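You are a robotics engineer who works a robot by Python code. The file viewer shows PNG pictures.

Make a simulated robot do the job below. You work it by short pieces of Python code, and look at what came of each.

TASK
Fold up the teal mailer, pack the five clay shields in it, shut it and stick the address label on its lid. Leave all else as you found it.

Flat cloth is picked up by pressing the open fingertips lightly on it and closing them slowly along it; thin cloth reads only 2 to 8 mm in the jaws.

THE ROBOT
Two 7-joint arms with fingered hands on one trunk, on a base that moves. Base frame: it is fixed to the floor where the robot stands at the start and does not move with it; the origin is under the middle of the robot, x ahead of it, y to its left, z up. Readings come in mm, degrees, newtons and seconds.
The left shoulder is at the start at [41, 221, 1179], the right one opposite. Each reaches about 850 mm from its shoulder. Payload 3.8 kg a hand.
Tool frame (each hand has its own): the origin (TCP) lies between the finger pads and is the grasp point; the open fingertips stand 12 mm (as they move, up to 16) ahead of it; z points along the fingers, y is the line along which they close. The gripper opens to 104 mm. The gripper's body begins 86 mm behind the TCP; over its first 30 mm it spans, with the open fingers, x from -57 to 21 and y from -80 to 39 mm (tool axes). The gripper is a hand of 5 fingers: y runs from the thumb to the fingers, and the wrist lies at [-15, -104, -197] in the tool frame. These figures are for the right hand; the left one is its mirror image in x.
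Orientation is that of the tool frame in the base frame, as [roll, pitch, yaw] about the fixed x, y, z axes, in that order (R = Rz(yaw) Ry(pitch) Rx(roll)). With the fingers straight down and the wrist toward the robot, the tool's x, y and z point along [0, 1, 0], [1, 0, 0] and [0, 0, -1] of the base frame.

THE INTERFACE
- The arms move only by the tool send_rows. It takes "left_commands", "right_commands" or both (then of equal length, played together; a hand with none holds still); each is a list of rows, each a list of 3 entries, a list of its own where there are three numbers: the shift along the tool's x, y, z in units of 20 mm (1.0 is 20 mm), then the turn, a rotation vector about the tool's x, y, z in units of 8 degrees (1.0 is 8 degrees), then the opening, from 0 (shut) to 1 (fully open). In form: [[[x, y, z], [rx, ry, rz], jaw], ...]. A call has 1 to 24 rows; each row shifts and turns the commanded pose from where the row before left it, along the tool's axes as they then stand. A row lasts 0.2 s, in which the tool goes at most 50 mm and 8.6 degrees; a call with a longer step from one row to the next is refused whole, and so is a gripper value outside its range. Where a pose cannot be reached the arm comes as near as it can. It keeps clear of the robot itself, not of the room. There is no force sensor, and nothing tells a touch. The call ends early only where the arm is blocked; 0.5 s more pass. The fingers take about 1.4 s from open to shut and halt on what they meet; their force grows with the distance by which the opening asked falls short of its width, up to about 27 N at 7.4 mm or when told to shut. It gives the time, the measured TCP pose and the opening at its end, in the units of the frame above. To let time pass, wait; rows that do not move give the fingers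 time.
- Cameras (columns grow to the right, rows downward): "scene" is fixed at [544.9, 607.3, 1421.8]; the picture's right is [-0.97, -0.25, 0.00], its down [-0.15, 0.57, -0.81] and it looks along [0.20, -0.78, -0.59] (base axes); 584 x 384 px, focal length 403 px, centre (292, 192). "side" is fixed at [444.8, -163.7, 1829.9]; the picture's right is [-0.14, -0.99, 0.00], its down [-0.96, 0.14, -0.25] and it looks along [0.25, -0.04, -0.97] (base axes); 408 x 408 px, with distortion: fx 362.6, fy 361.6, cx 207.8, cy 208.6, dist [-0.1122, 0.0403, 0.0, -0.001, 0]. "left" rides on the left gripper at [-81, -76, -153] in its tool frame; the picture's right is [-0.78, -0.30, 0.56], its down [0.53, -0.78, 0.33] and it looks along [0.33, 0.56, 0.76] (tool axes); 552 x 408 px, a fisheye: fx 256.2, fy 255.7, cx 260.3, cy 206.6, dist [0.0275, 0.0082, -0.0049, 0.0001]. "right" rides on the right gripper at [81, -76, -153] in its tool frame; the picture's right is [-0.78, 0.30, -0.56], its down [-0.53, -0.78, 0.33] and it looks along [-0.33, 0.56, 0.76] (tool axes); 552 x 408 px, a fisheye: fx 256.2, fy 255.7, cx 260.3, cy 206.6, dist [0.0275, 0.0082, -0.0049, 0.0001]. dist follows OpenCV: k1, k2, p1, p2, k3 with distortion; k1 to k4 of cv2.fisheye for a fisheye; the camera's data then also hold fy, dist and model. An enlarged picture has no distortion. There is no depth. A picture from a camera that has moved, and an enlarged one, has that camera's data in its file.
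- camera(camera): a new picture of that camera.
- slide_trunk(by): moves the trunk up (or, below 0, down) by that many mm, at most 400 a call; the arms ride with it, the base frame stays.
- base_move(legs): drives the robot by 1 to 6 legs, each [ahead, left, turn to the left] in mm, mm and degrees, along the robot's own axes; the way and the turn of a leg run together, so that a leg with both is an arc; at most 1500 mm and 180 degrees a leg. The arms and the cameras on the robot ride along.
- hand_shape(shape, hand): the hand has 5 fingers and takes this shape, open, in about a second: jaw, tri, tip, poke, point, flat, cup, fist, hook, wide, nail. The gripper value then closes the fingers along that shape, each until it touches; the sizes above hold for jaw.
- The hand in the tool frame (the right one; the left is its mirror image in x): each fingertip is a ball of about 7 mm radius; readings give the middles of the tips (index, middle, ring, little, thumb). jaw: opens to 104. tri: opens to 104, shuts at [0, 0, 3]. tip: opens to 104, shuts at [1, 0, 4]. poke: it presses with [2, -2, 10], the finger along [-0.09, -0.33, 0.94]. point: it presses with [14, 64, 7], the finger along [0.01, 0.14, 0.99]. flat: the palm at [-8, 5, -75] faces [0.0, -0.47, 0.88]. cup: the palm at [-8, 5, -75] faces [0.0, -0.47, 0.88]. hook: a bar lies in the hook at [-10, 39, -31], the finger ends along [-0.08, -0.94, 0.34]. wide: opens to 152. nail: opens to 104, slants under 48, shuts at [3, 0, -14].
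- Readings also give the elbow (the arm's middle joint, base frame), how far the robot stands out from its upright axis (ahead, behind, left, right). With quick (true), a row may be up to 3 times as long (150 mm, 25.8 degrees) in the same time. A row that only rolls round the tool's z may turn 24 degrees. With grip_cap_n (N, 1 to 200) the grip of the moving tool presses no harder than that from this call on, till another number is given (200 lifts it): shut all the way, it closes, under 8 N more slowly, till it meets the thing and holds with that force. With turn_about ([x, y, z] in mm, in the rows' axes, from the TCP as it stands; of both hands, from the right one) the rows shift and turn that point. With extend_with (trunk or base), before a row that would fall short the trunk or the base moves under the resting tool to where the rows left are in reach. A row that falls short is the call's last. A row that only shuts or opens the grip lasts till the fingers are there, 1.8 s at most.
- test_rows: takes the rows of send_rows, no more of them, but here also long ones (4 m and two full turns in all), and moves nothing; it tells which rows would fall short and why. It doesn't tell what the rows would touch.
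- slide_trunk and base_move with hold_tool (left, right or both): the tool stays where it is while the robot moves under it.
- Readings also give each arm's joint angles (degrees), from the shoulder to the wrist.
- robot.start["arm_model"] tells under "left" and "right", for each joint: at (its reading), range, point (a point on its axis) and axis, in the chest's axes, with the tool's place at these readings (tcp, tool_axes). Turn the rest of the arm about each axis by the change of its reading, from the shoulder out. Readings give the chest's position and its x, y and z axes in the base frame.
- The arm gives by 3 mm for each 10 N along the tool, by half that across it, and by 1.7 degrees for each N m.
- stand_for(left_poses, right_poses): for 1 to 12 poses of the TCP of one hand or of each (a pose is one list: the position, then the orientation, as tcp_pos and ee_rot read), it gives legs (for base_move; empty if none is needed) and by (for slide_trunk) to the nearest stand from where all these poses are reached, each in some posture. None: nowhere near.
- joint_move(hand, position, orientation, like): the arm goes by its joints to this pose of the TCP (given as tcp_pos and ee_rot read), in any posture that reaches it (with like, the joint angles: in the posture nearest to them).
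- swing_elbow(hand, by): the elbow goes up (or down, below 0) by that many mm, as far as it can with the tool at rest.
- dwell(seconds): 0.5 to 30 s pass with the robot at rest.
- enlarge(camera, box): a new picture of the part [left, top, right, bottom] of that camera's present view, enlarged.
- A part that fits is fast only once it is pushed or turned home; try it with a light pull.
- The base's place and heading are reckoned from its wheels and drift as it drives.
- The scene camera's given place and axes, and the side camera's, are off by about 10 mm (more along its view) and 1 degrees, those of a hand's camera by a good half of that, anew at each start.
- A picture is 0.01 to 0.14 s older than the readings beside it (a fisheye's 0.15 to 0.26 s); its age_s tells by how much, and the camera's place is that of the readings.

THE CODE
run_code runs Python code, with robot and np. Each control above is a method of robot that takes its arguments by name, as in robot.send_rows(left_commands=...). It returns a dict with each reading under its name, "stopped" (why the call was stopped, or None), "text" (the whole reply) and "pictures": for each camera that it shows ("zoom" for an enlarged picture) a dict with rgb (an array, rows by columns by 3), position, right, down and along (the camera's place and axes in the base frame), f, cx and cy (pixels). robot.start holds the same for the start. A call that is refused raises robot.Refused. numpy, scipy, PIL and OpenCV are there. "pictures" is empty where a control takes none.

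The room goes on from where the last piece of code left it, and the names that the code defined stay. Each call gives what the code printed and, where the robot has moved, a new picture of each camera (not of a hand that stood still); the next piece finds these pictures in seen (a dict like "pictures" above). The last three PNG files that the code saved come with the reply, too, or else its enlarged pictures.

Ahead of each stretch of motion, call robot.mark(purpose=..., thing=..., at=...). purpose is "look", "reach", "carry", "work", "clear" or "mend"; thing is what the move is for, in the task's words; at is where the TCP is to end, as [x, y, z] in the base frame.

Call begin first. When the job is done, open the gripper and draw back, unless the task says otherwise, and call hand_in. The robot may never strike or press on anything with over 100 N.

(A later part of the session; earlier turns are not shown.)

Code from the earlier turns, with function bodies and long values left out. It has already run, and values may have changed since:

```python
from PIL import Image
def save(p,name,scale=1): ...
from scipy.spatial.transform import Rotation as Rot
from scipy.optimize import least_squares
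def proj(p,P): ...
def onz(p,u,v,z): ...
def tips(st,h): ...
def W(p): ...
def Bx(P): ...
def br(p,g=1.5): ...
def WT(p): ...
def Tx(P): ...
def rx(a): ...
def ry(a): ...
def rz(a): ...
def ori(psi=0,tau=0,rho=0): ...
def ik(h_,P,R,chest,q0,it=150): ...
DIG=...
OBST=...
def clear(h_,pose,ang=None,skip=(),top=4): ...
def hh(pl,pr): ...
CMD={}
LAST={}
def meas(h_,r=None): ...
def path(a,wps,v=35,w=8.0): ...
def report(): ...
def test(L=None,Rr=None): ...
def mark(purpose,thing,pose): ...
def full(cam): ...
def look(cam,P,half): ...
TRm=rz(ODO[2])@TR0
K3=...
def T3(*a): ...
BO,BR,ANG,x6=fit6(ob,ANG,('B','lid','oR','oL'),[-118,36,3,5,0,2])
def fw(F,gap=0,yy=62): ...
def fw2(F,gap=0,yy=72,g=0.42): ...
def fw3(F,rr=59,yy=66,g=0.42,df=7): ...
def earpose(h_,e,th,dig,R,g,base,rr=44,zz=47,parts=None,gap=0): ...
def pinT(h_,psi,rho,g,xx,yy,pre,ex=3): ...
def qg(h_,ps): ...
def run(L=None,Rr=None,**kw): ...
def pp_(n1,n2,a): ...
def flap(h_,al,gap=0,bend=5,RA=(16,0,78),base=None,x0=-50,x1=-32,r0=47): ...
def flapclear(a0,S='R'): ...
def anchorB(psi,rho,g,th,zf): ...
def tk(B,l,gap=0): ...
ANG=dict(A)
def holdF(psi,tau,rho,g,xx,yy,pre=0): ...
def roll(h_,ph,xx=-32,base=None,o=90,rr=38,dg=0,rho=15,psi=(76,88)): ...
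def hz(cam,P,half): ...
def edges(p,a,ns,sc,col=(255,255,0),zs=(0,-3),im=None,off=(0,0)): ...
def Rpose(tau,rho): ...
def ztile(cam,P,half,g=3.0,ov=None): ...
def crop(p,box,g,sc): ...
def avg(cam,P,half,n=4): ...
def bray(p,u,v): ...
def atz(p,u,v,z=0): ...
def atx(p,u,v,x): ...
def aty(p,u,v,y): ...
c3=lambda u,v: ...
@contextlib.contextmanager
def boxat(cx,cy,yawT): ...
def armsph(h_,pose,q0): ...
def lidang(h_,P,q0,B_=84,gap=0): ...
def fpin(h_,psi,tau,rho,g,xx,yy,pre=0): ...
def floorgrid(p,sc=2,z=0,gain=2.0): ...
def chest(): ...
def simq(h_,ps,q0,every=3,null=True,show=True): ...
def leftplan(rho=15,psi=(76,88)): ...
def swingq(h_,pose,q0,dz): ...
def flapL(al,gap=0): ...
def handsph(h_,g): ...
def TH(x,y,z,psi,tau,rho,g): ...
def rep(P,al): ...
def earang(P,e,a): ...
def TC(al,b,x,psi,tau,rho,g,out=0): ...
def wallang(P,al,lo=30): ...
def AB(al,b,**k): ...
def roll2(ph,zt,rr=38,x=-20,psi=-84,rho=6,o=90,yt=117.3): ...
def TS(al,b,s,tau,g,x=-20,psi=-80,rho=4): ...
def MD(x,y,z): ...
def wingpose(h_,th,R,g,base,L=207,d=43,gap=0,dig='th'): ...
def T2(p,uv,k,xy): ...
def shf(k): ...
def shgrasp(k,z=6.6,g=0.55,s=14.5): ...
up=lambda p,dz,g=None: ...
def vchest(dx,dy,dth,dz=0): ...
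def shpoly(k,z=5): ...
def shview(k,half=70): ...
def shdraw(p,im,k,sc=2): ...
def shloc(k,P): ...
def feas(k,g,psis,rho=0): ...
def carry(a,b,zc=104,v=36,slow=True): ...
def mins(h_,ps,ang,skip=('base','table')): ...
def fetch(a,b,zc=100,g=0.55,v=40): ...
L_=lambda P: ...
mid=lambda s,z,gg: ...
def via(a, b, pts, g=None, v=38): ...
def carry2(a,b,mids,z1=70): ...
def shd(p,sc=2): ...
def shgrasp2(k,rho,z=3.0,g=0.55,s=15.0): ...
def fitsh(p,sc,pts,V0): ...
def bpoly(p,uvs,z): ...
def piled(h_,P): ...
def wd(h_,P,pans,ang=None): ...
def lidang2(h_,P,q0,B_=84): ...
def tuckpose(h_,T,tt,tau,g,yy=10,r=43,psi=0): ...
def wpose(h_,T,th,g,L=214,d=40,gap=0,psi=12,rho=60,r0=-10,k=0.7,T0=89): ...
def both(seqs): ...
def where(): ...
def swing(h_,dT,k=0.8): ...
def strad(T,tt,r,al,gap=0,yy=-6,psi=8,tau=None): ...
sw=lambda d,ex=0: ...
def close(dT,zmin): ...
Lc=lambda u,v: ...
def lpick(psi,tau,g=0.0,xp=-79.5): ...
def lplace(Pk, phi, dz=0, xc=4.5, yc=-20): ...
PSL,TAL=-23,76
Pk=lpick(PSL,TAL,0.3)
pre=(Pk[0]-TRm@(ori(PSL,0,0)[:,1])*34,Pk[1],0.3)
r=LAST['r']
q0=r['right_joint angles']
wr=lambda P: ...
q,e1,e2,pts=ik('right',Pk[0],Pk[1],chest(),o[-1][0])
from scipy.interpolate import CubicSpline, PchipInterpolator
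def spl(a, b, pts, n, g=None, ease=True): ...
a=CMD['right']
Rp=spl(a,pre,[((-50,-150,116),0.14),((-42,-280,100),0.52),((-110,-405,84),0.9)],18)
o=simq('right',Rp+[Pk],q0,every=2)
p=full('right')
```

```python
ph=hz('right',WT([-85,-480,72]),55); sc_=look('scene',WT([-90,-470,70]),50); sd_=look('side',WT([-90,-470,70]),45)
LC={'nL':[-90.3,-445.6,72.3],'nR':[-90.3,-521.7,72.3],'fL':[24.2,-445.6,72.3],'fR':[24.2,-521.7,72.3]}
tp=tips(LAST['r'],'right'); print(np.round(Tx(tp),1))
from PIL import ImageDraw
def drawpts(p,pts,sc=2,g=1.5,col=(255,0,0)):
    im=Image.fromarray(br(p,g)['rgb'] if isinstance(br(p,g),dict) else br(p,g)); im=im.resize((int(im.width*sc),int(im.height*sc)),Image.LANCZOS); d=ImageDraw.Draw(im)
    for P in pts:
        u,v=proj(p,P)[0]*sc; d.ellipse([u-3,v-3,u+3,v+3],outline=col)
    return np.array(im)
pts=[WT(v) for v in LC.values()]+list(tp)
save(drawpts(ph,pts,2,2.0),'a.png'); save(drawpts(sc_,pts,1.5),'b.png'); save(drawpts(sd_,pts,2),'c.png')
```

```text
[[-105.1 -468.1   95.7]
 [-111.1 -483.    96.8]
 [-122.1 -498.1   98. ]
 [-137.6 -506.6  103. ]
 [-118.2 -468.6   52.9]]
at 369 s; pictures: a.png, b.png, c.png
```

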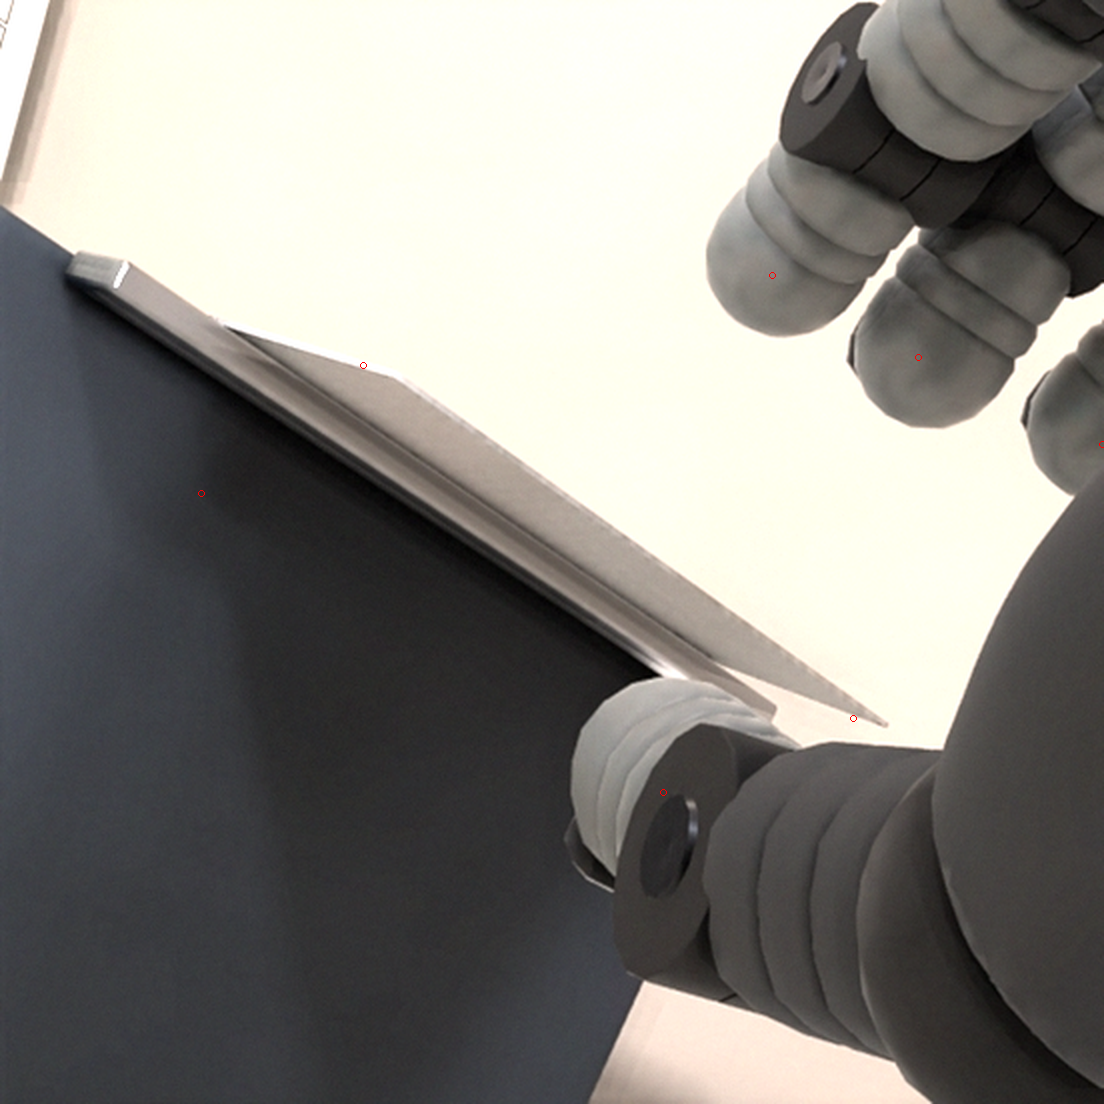

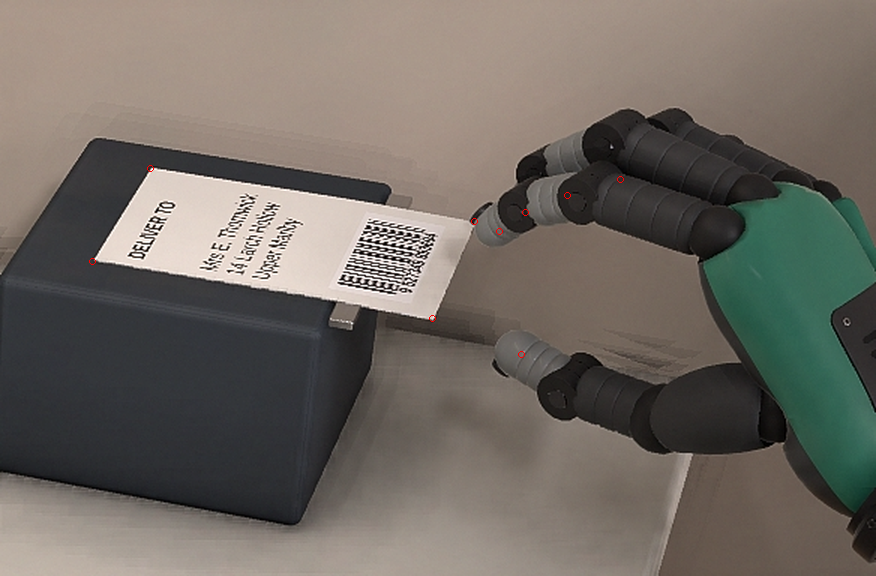

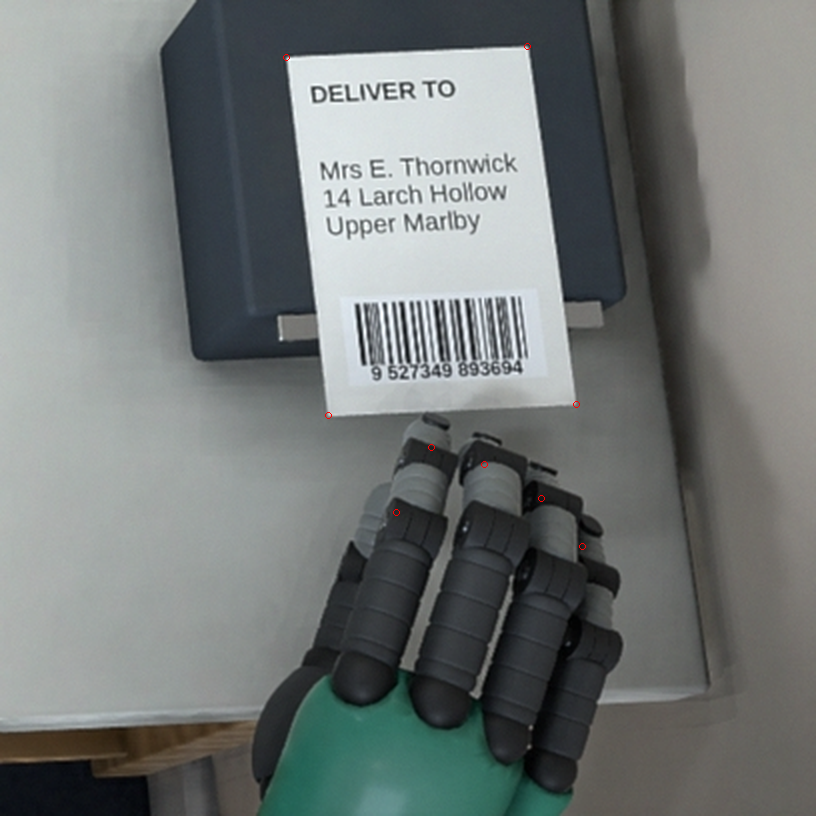

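```python
obs=[(LC['nL'],400/2,377/2),(LC['nR'],888/2,725/2)]
def f(x): return np.r_[np.concatenate([(proj(ph,WT(np.array(P)+x))[0]-[u,v])*0.25 for P,u,v in obs]),0.15*x]
s=least_squares(f,np.zeros(3)); print(s.x,s.fun)
for P,u,v in obs: print(Tx(onz(ph,u,v,WT([0,0,72.3])[2])))
# fixed cams: index tip as really seen
T3((sc_,495/1.5,229/1.5),(sd_,427/2,438/2)); print(Tx(tp[0]))
print('bar end',Tx(onz(ph,128/2,263/2,WT([0,0,72.0])[2])), Tx(onz(sd_,279/2,341/2,WT([0,0,72.0])[2])))
print(DIG['th'] if 'th' in DIG else DIG.keys())
```

```text
[-3.  -1.5  0.5] [ 0.2 -0.3 -0.3  0.3 -0.4 -0.2  0.1]
[ -94.5 -446.1   72.3]
[ -96.8 -518.8   72.3]
T [-103.2 -466.9   97.1] B [-186.  -391.7   97.1] err [0.6 0.6]
[-105.1 -468.1   95.7]
bar end [ -72.1 -433.4   72. ] [ -66.3 -433.1   72. ]
([(3, -30, -90), (2, -42, -54), (-2, -53, -21), (0, -59.3, 2.3)], (0, -8, 3))
at 369 s; pictures: none, as the robot has not moved
```

```python
LOFF=np.array([-3,-1.5,0.0])
Pk2=(Pk[0]+TRm@np.array([-0.7,-0.3,-1.8]),Pk[1],0.3)
ps=path(CMD['right'],[Pk2],v=12)
ps=[(p[0],p[1],g) for p,g in zip(ps,np.linspace(0.3,0.2,len(ps)))]
ps+=[(Pk2[0],Pk2[1],0.0)]*2
mark('reach','address label',Pk2)
run(None,ps); 
tp=tips(LAST['r'],'right'); print(np.round(Tx(tp),1))
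ph=hz('right',WT([-85,-480,72]),65); sc_=look('scene',WT([-70,-470,70]),50); sd_=look('side',WT([-70,-470,70]),45)
save(br(ph,1.6),'a.png',1.5); save(br(sc_),'b.png',1.5); save(br(sd_),'c.png',2)
```

```text
left tcpB [ 14.2  98.6 105.3] err [-3.2  2.3  2.1] rot [ 0.2 -0.2 -0.1] gap 41.0 q [  3.  46. -25. 127.  51. -23.  20.] elbT [-449.  444.  160.]
right tcpB [-174.8 -412.8   74.4] err [-2.6  0.6  2.6] rot [ 0.  -0.1 -0.2] gap 0.2 q [-15.   0.  36.  99. -10.  34.  24.] elbT [-543. -217.   95.]
[[ -79.2 -479.4   77.2]
 [ -85.8 -495.5   77.5]
 [ -95.5 -507.9   76.7]
 [-112.4 -517.8   79.2]
 [ -84.9 -483.    67. ]]
at 372 s; pictures: scene, right, side, a.png, b.png, c.png
```

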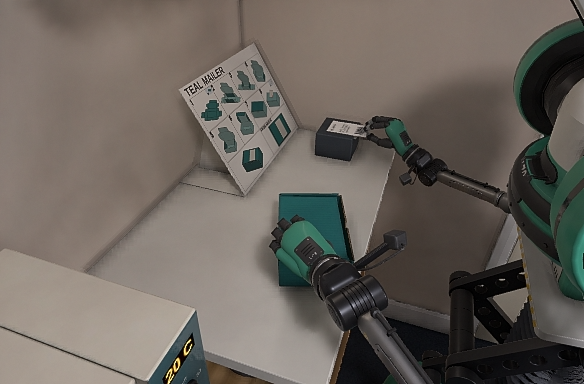

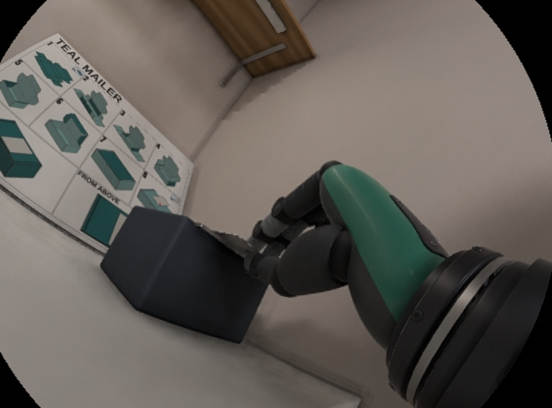

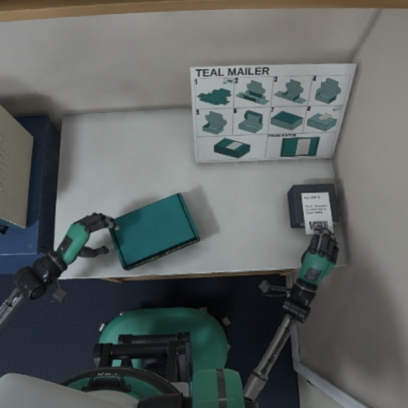

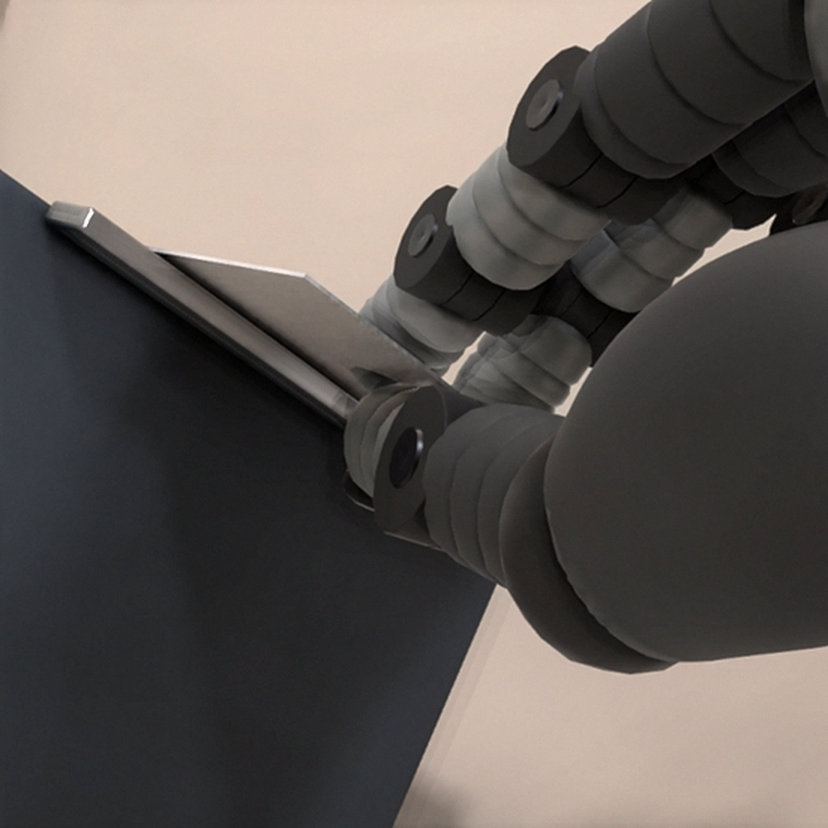

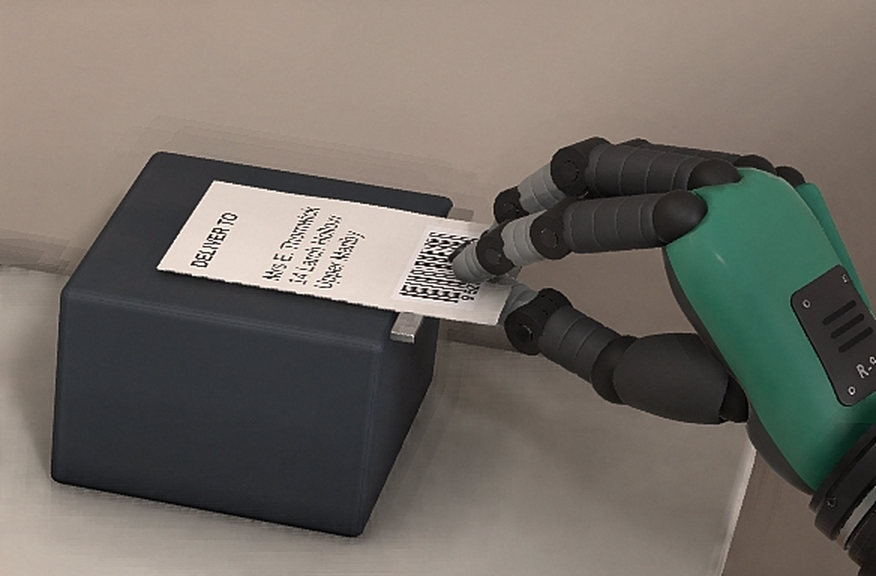

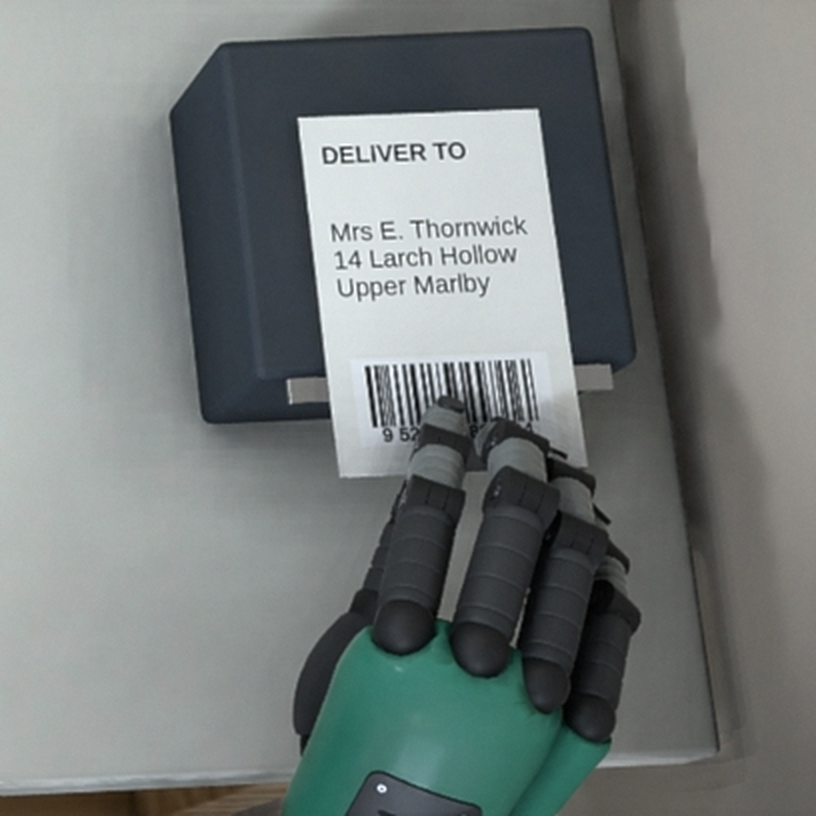

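```python
print(LAST['r']['right_fingertips'])
a=CMD['right']
def retau(P,psi,tau,d):
    R=TRm@ori(psi,tau,0); pp=P[0]+P[1]@[0,-0.5,3.3]+TRm@np.array(d,float); return (pp-R@[0,-0.5,3.3],R,P[2])
l1=retau(a,PSL,78,(-2,0,8)); l2=retau(a,PSL,86,(-8,4,36))
ps=path(a,[(l1,4),(l2,8)])
for P in ps: print(np.round(Tx(P[0])),clear('right',P,None,('label',),3))
mark('carry','address label',l2)
run(None,ps+[ps[-1]])
tp=tips(LAST['r'],'right'); print(np.round(Tx(tp),1)); print(LAST['r']['right_fingertips'])
ph=hz('right',WT([-55,-480,105]),85); sc_=look('scene',WT([-60,-470,90]),50); sd_=look('side',WT([-60,-470,90]),45)
save(br(ph,1.6),'a.png',1.5); save(br(sc_),'b.png',1.5); save(br(sd_),'c.png',2)
```

```text
[[5.9, 3.8, 3.7], [-11.5, 4.2, 3.9], [-26.7, 2.5, 0.2], [-42.4, 2.1, -11.7], [0.3, -7.0, 2.5]]
[ -84. -483.   74.] [(6.2, 'bar', 'ix2'), (13.5, 'disp', 'ix2'), (30.7, 'table', 'cam')]
[ -84. -483.   77.] [(8.6, 'bar', 'ix2'), (15.5, 'disp', 'ix2'), (31.2, 'table', 'cam')]
[ -85. -483.   80.] [(10.9, 'bar', 'th2'), (17.6, 'disp', 'ix2'), (31.7, 'table', 'cam')]
[ -87. -482.   87.] [(13.1, 'bar', 'th2'), (21.1, 'disp', 'th2'), (32.2, 'table', 'cam')]
[ -88. -481.   93.] [(17.3, 'bar', 'th2'), (24.7, 'disp', 'th2'), (32.5, 'table', 'cam')]
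[ -90. -480.  100.] [(22.6, 'bar', 'th2'), (29.4, 'disp', 'th2'), (32.8, 'table', 'cam')]
[ -91. -479.  107.] [(28.5, 'bar', 'th2'), (33.0, 'table', 'cam'), (34.8, 'disp', 'th2')]
left tcpB [ 14.3  98.5 105.3] err [-3.1  2.2  2.1] rot [ 0.2 -0.2 -0.1] gap 41.0 q [  3.  46. -25. 127.  51. -23.  20.] elbT [-449.  444.  160.]
right tcpB [-180.7 -407.8  110.5] err [-2.1 -1.   3.3] rot [ 0.  -0.1 -0.3] gap 0.2 q [-13.  -1.  38.  98.  -8.  43.  22.] elbT [-538. -213.   91.]
[[ -86.9 -477.4  114.3]
 [ -94.  -491.   114.2]
 [-104.8 -505.1  112.4]
 [-120.2 -514.7  113.3]
 [ -91.2 -480.8  104.6]]
[[5.0, 4.1, 4.1], [-10.3, 3.9, 3.0], [-27.5, 1.9, -1.3], [-42.4, 2.1, -11.7], [0.2, -5.8, 2.1]]
at 373 s; pictures: scene, right, side, a.png, b.png, c.png
```

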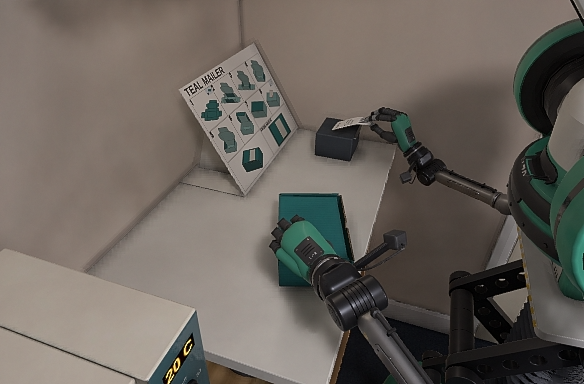

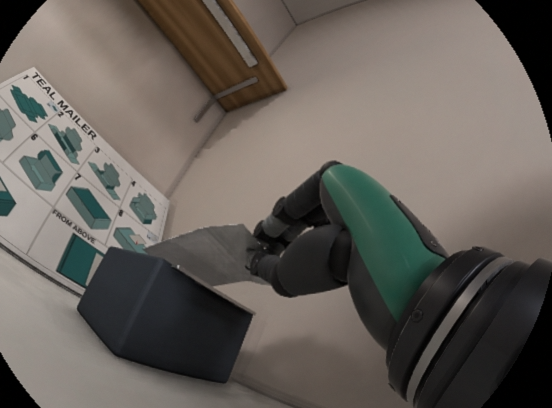

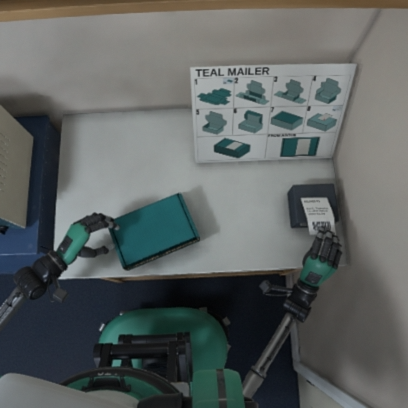

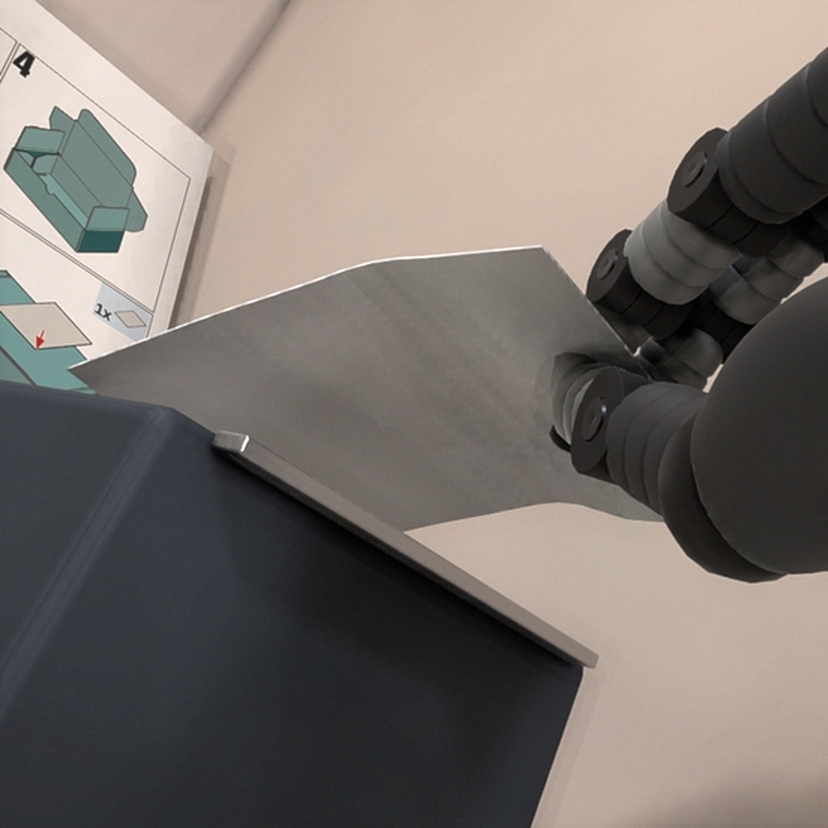

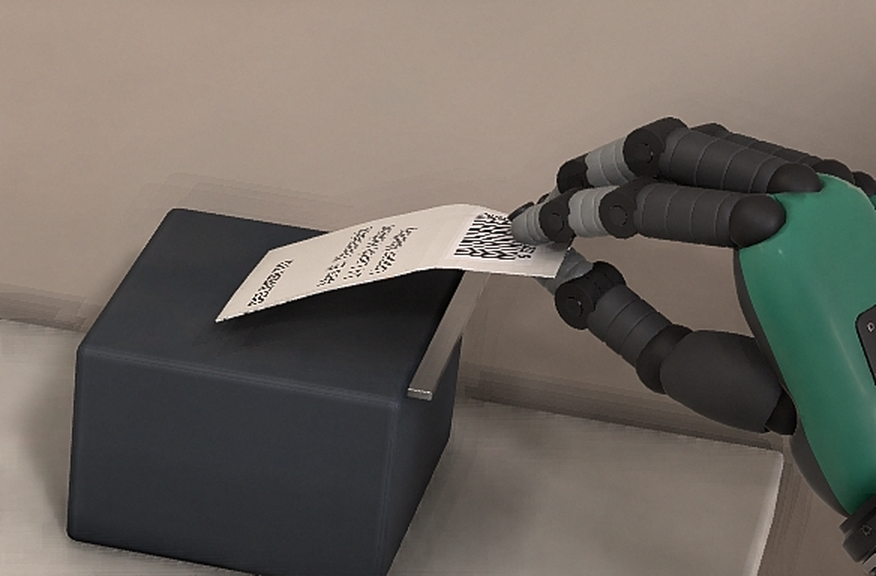

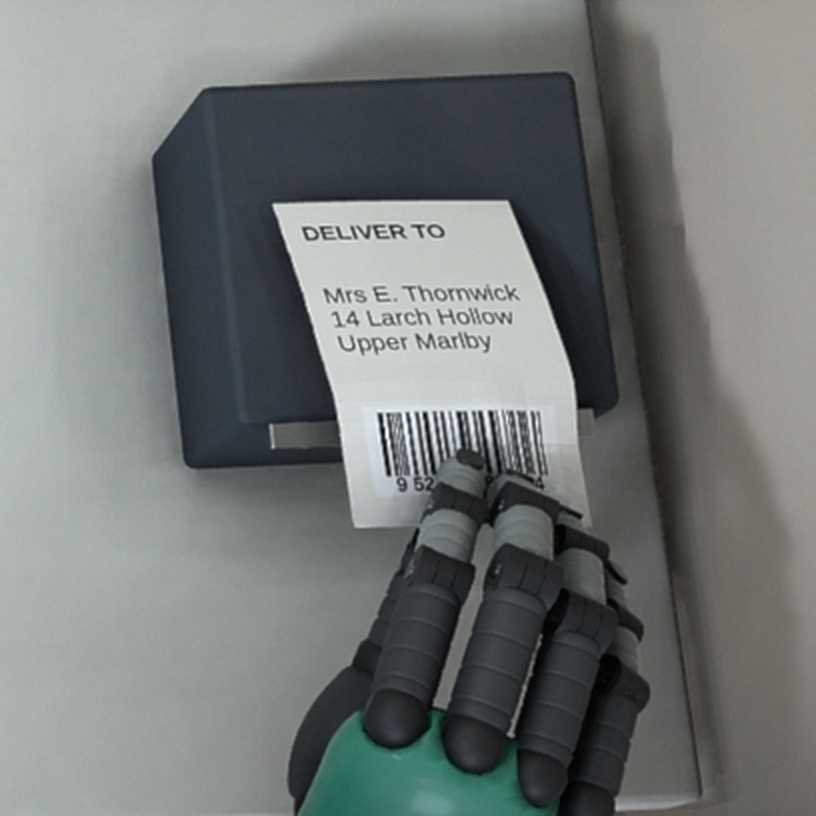

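```python
fL=T3((sc_,216/1.5,321/1.5),(sd_,273/2,203/2))
fLh=T3((sc_,216/1.5,321/1.5),(sd_,273/2,203/2),(ph,70/1.5,367/1.5))
fR=T3((sc_,272/1.5,250/1.5),(sd_,510/2,200/2))
nL=T3((sc_,556/1.5,277/1.5),(sd_,353/2,527/2))
nLh=T3((sc_,556/1.5,277/1.5),(sd_,353/2,527/2),(ph,542/1.5,246/1.5))
bL=T3((sc_,433/1.5,268/1.5),(sd_,339/2,398/2))
bR=T3((sc_,463/1.5,204/1.5),(sd_,577/2,392/2))
print(np.linalg.norm(fL-bL),np.linalg.norm(bL-nL),np.linalg.norm(fL-fR))
save(br(avg('scene',WT([-40,-470,95]),28),1.3),'a.png',2)
```

```text
T [   8.6 -439.8   81.7] B [ -71.5 -403.2   81.7] err [0.5 0.5]
T [   7.9 -440.8   82.8] B [ -72.5 -403.9   82.8] err [1.5 1.7 2.8]
T [   8.2 -516.3   73.5] B [ -97.2 -475.2   73.5] err [0.8 0.8]
T [ -99.6 -442.5  115.3] B [-174.5 -370.   115.3] err [0.4 0.4]
T [ -99.6 -444.4  113.6] B [-175.2 -371.7  113.6] err [0.7 1.6 1.3]
T [ -60.1 -444.3  110.8] B [-137.8 -384.7  110.8] err [0.4 0.4]
T [ -57.6 -518.9  100. ] B [-160.1 -455.9  100. ] err [1.2 1.2]
74.70584100526487 39.778703905687124 76.94259860553073
at 373 s; pictures: a.png
```

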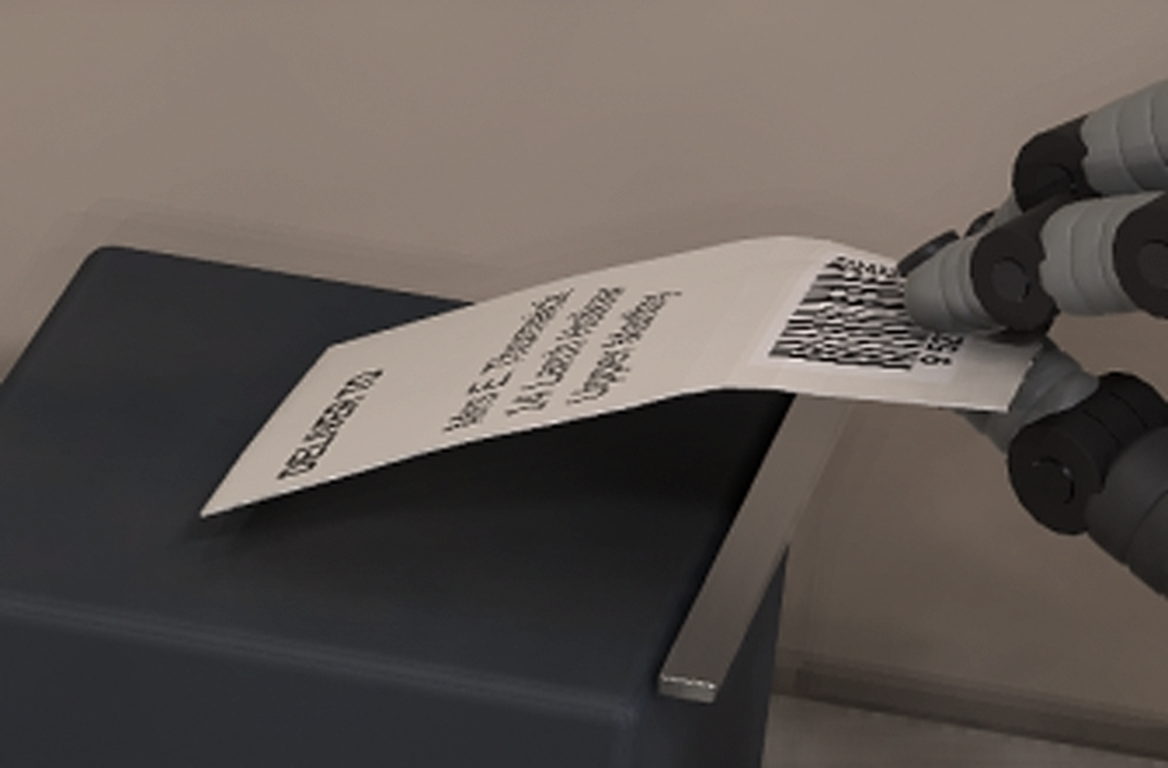

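```python
OBST.pop('label',None)
a=CMD['right']; pm,Rm=meas('right')
pinL=np.array([0,-1.0,3.0])
pinW=pm+Rm@pinL; print('pinch T',Tx(pinW))
# label frame now (table): rolled +7 deg about x, yaw ~ -0.5
Rl0=TRm@rz(-0.5)@rx(7)
RLH=a[1].T@Rl0      # label axes in tool frame
def lpose(pinB,phi=0,yaw=0,roll=0,g=0.0):
    R=BR@rz(yaw)@ry(phi)@rx(roll)@RLH.T; return (W(pinB)-R@pinL,R,g)
for phi in (0,5,10,15,20,25):
    print(phi,[(z,clear('right',lpose((-44,-20,z),phi),ANG,('base',),1)[0]) for z in (86,90,95,100)])
hov=lpose((-40,-20,124),4)
Cp=spl(a,hov,[((-100,-440,136),0.15),((-100,-260,146),0.55)],16)
print(mins('right',Cp,ANG), hh(CMD['left'],hov))
for P in Cp: print(np.round(Tx(P[0])),np.round(wr(P)))
test(None,Cp+[lpose((-44,-20,90),15)])
```

```text
pinch T [ -90.2 -481.4  109.3]
0 [(86, (-5.5, 'F', 'th1')), (90, (-1.5, 'F', 'th1')), (95, (3.2, 'F', 'th1')), (100, (7.7, 'F', 'th1'))]
5 [(86, (-2.7, 'F', 'th1')), (90, (1.2, 'F', 'th1')), (95, (6.2, 'F', 'th1')), (100, (11.2, 'F', 'th1'))]
10 [(86, (0.2, 'F', 'th1')), (90, (4.1, 'F', 'th1')), (95, (9.1, 'F', 'th1')), (100, (14.1, 'F', 'th1'))]
15 [(86, (3.1, 'F', 'th1')), (90, (7.0, 'F', 'th1')), (95, (12.0, 'F', 'th1')), (100, (16.9, 'F', 'th1'))]
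20 [(86, (5.8, 'lid', 'th2')), (90, (9.8, 'F', 'th1')), (95, (14.7, 'F', 'th1')), (100, (19.6, 'F', 'th1'))]
25 [(86, (6.4, 'lid', 'th2')), (90, (10.4, 'lid', 'th2')), (95, (15.4, 'lid', 'th2')), (100, (20.4, 'lid', 'th2'))]
[((31.9, 'F', 'th0'), 15), ((36.1, 'F', 'th1'), 14), ((39.9, 'F', 'th1'), 13), ((40.7, 'bar', 'th2'), 0)] (100.0, 'ix2', 'ix2')
[ -95. -464.  120.] [-290. -403.   30.]
[ -99. -446.  132.] [-296. -391.   43.]
[-102. -425.  143.] [-300. -375.   53.]
[-104. -401.  150.] [-303. -356.   61.]
[-105. -373.  154.] [-305. -333.   65.]
[-104. -343.  154.] [-306. -308.   65.]
[-103. -311.  152.] [-306. -282.   63.]
[-101. -279.  148.] [-305. -255.   60.]
[ -99. -247.  144.] [-304. -229.   57.]
[ -98. -216.  141.] [-303. -203.   54.]
[ -96. -187.  137.] [-302. -180.   51.]
[ -95. -159.  134.] [-301. -157.   49.]
[ -94. -133.  132.] [-300. -136.   47.]
[ -93. -109.  129.] [-300. -117.   45.]
[-92. -87. 127.] [-299.  -99.   43.]
[-91. -67. 125.] [-298.  -84.   42.]
right 17 every row is in reach
right fingertips at the last pose, as now bent (base frame): [[618.0, -76.0, 901.0], [615.0, -92.0, 904.0], [609.0, -107.0, 907.0], [597.0, -120.0, 913.0], [613.0, -82.0, 893.0]]
at 373 s; pictures: scene, side
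```

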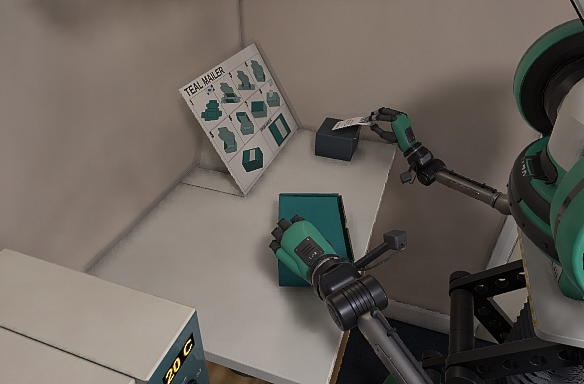

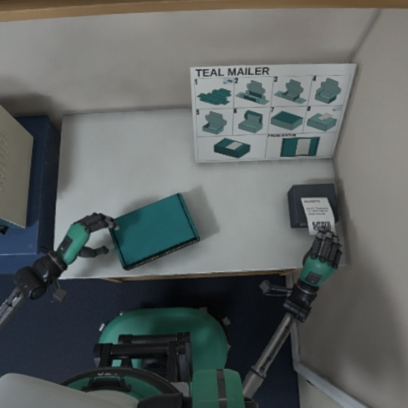

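```python
sc_=avg('scene',W([0,0,60]),75); sd_=avg('side',W([0,0,60]),55)
print(K3.keys())
cor=[W(p) for p in ([70,98,67],[70,-98,67],[-61,98,67],[-61,-98,67],[61.7,18,67],[61.7,-58,67],[-52.7,18,67],[-52.7,-58,67])]
save(drawpts(sc_,cor,2,1.8),'a.png'); save(drawpts(sd_,cor,2.5,2.0),'b.png')
```

```text
dict_keys(['iRF', 'iRB', 'iLF', 'iLB', 'eRF', 'eLF', 'eRB', 'eLB', 'sRF', 'sRB', 'sLF', 'sLB', 'wL', 'wR', 'wL2', 'wR2', 'fL', 'fR', 'lidL', 'lidR', 'hL', 'hR', 'tL', 'tR', 'bR', 'bL', 'wRm', 'wLm', 'aRB', 'aRF', 'aLB', 'aLF', 'iRFm', 'iRBm', 'lRB', 'lRF', 'oRF', 'fRm', 'oLF', 'iLFm', 'iLBm', 'lLB', 'lLF', 'fLm', 'oLB', 'bLi', 'bL0', 'oRF0', 'sRFi', 'sRFo', 'oLF0', 'oLB0', 'oLF00', 'oLBo', 'oRFo', 'tLc', 'tRc'])
at 373 s; pictures: a.png, b.png
```

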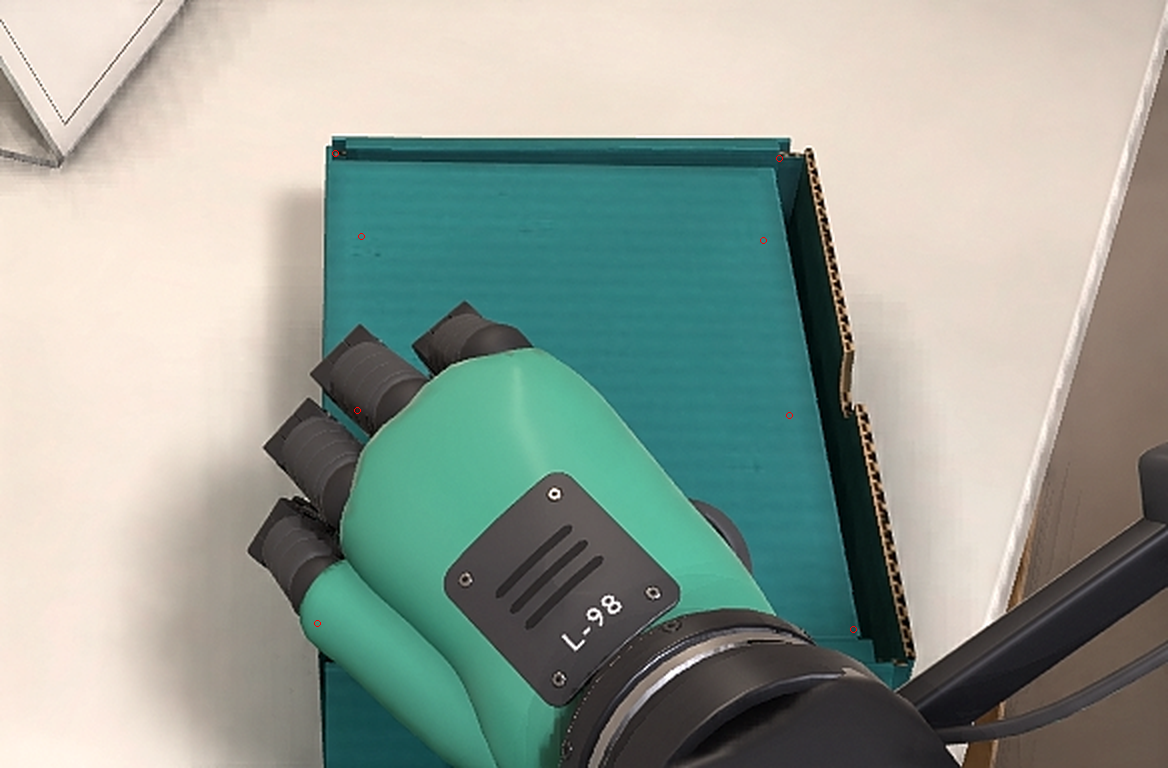

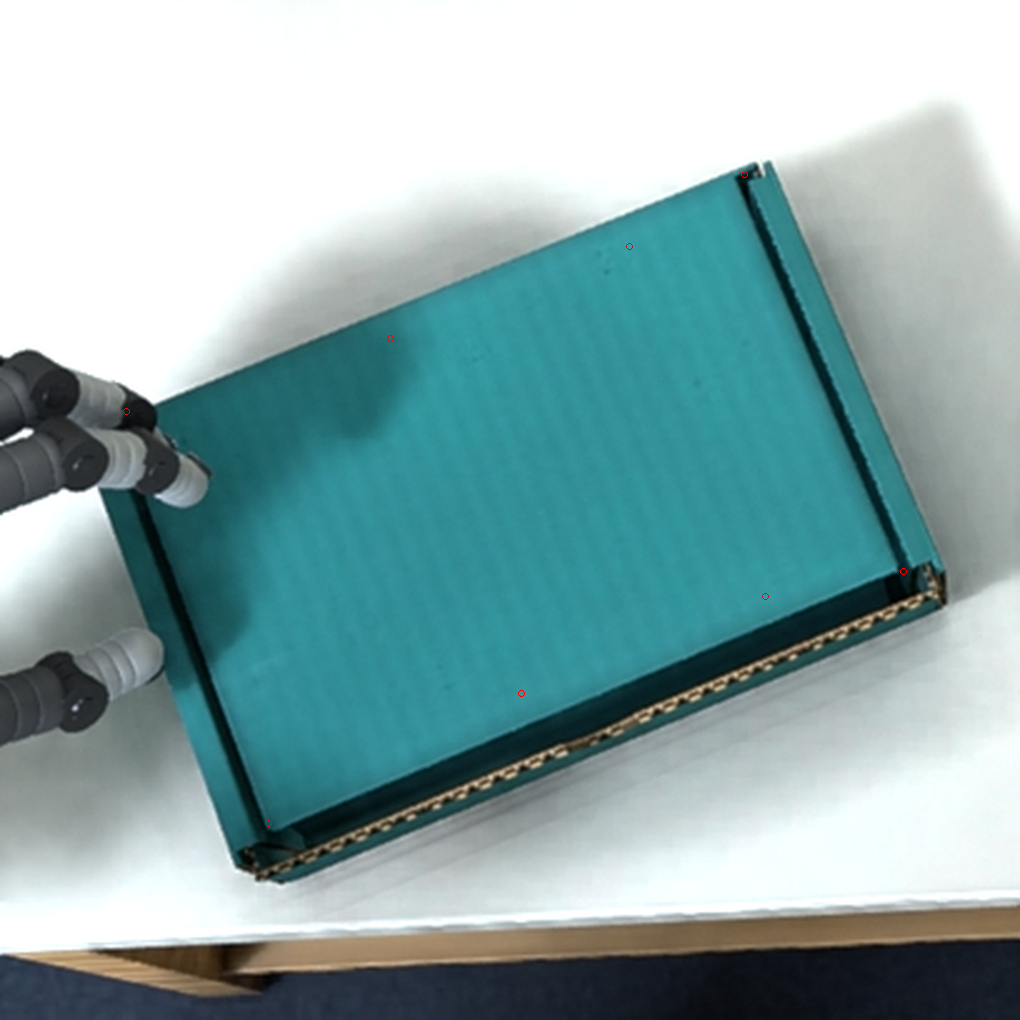

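```python
A_=T3((sc_,328/2,160/2),(sd_,738/2.5,178/2.5)); B_=T3((sc_,775/2,168/2),(sd_,899/2.5,571/2.5)); C_=T3((sc_,860/2,637/2),(sd_,272/2.5,827/2.5))
print(Bx(onz(sd_,160/2.5,400/2.5,W([0,0,67])[2])))
hov=lpose((-40,-20,131),0)
Cp=spl(a,hov,[((-99,-448,134),0.15),((-100,-260,146),0.55)],16)
print(mins('right',Cp,ANG)); print(np.round([Tx(P[0]) for P in Cp[:6]]))
mark('carry','address label',lpose((-44,-20,90),15))
run(None,Cp+[Cp[-1]])
tp=tips(LAST['r'],'right'); print(np.round(Bx(tp),1)); print(LAST['r']['right_fingertips'])
ph=hz('right',W([0,-20,110]),100); pl=hz('left',W([10,-20,100]),90); sd_=look('side',W([0,-10,90]),55); sc_=look('scene',W([0,-20,100]),70)
save(br(ph,1.6),'a.png',1.5); save(br(sc_),'b.png',2); save(br(sd_),'c.png',2.5)
```

```text
T [  41.5 -102.6   65.5] B [ 71.2 -96.   65.5] err [1.1 1.1]
T [ -81.8 -146.9   64.4] B [-59.8 -96.9  64.4] err [0.1 0.1]
T [-148.6   36.1   64.6] B [-62.2  97.9  64.6] err [0.5 0.5]
[69.5 87.7 67. ]
[((33.4, 'F', 'th0'), 15), ((37.9, 'F', 'th0'), 14), ((41.4, 'bar', 'th2'), 0), ((42.4, 'F', 'th1'), 13)]
[[ -95. -465.  120.]
 [ -99. -448.  134.]
 [-102. -428.  144.]
 [-104. -404.  151.]
 [-104. -376.  155.]
 [-104. -345.  155.]]
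left tcpB [ 14.4  98.5 105.2] err [-3.   2.3  2. ] rot [ 0.2 -0.1 -0.1] gap 41.0 q [  2.  46. -25. 127.  51. -23.  20.] elbT [-449.  444.  160.]
right tcpB [-44.  -19.  135.2] err [-1.3 -0.3  3.2] rot [ 0.  -0.3 -0.1] gap 0.2 q [-20.  12. -28. 112.  28.  51. -47.] elbT [-567. -247.  107.]
[[-38.1 -15.3 140.4]
 [-45.  -29.3 140.2]
 [-55.7 -43.5 140.1]
 [-71.  -53.1 142.2]
 [-42.3 -20.2 129.4]]
[[5.1, 5.8, 3.9], [-10.3, 3.9, 3.0], [-27.5, 1.9, -1.3], [-42.4, 2.1, -11.7], [0.2, -5.8, 2.1]]
at 377 s; pictures: scene, right, side, a.png, b.png, c.png
```

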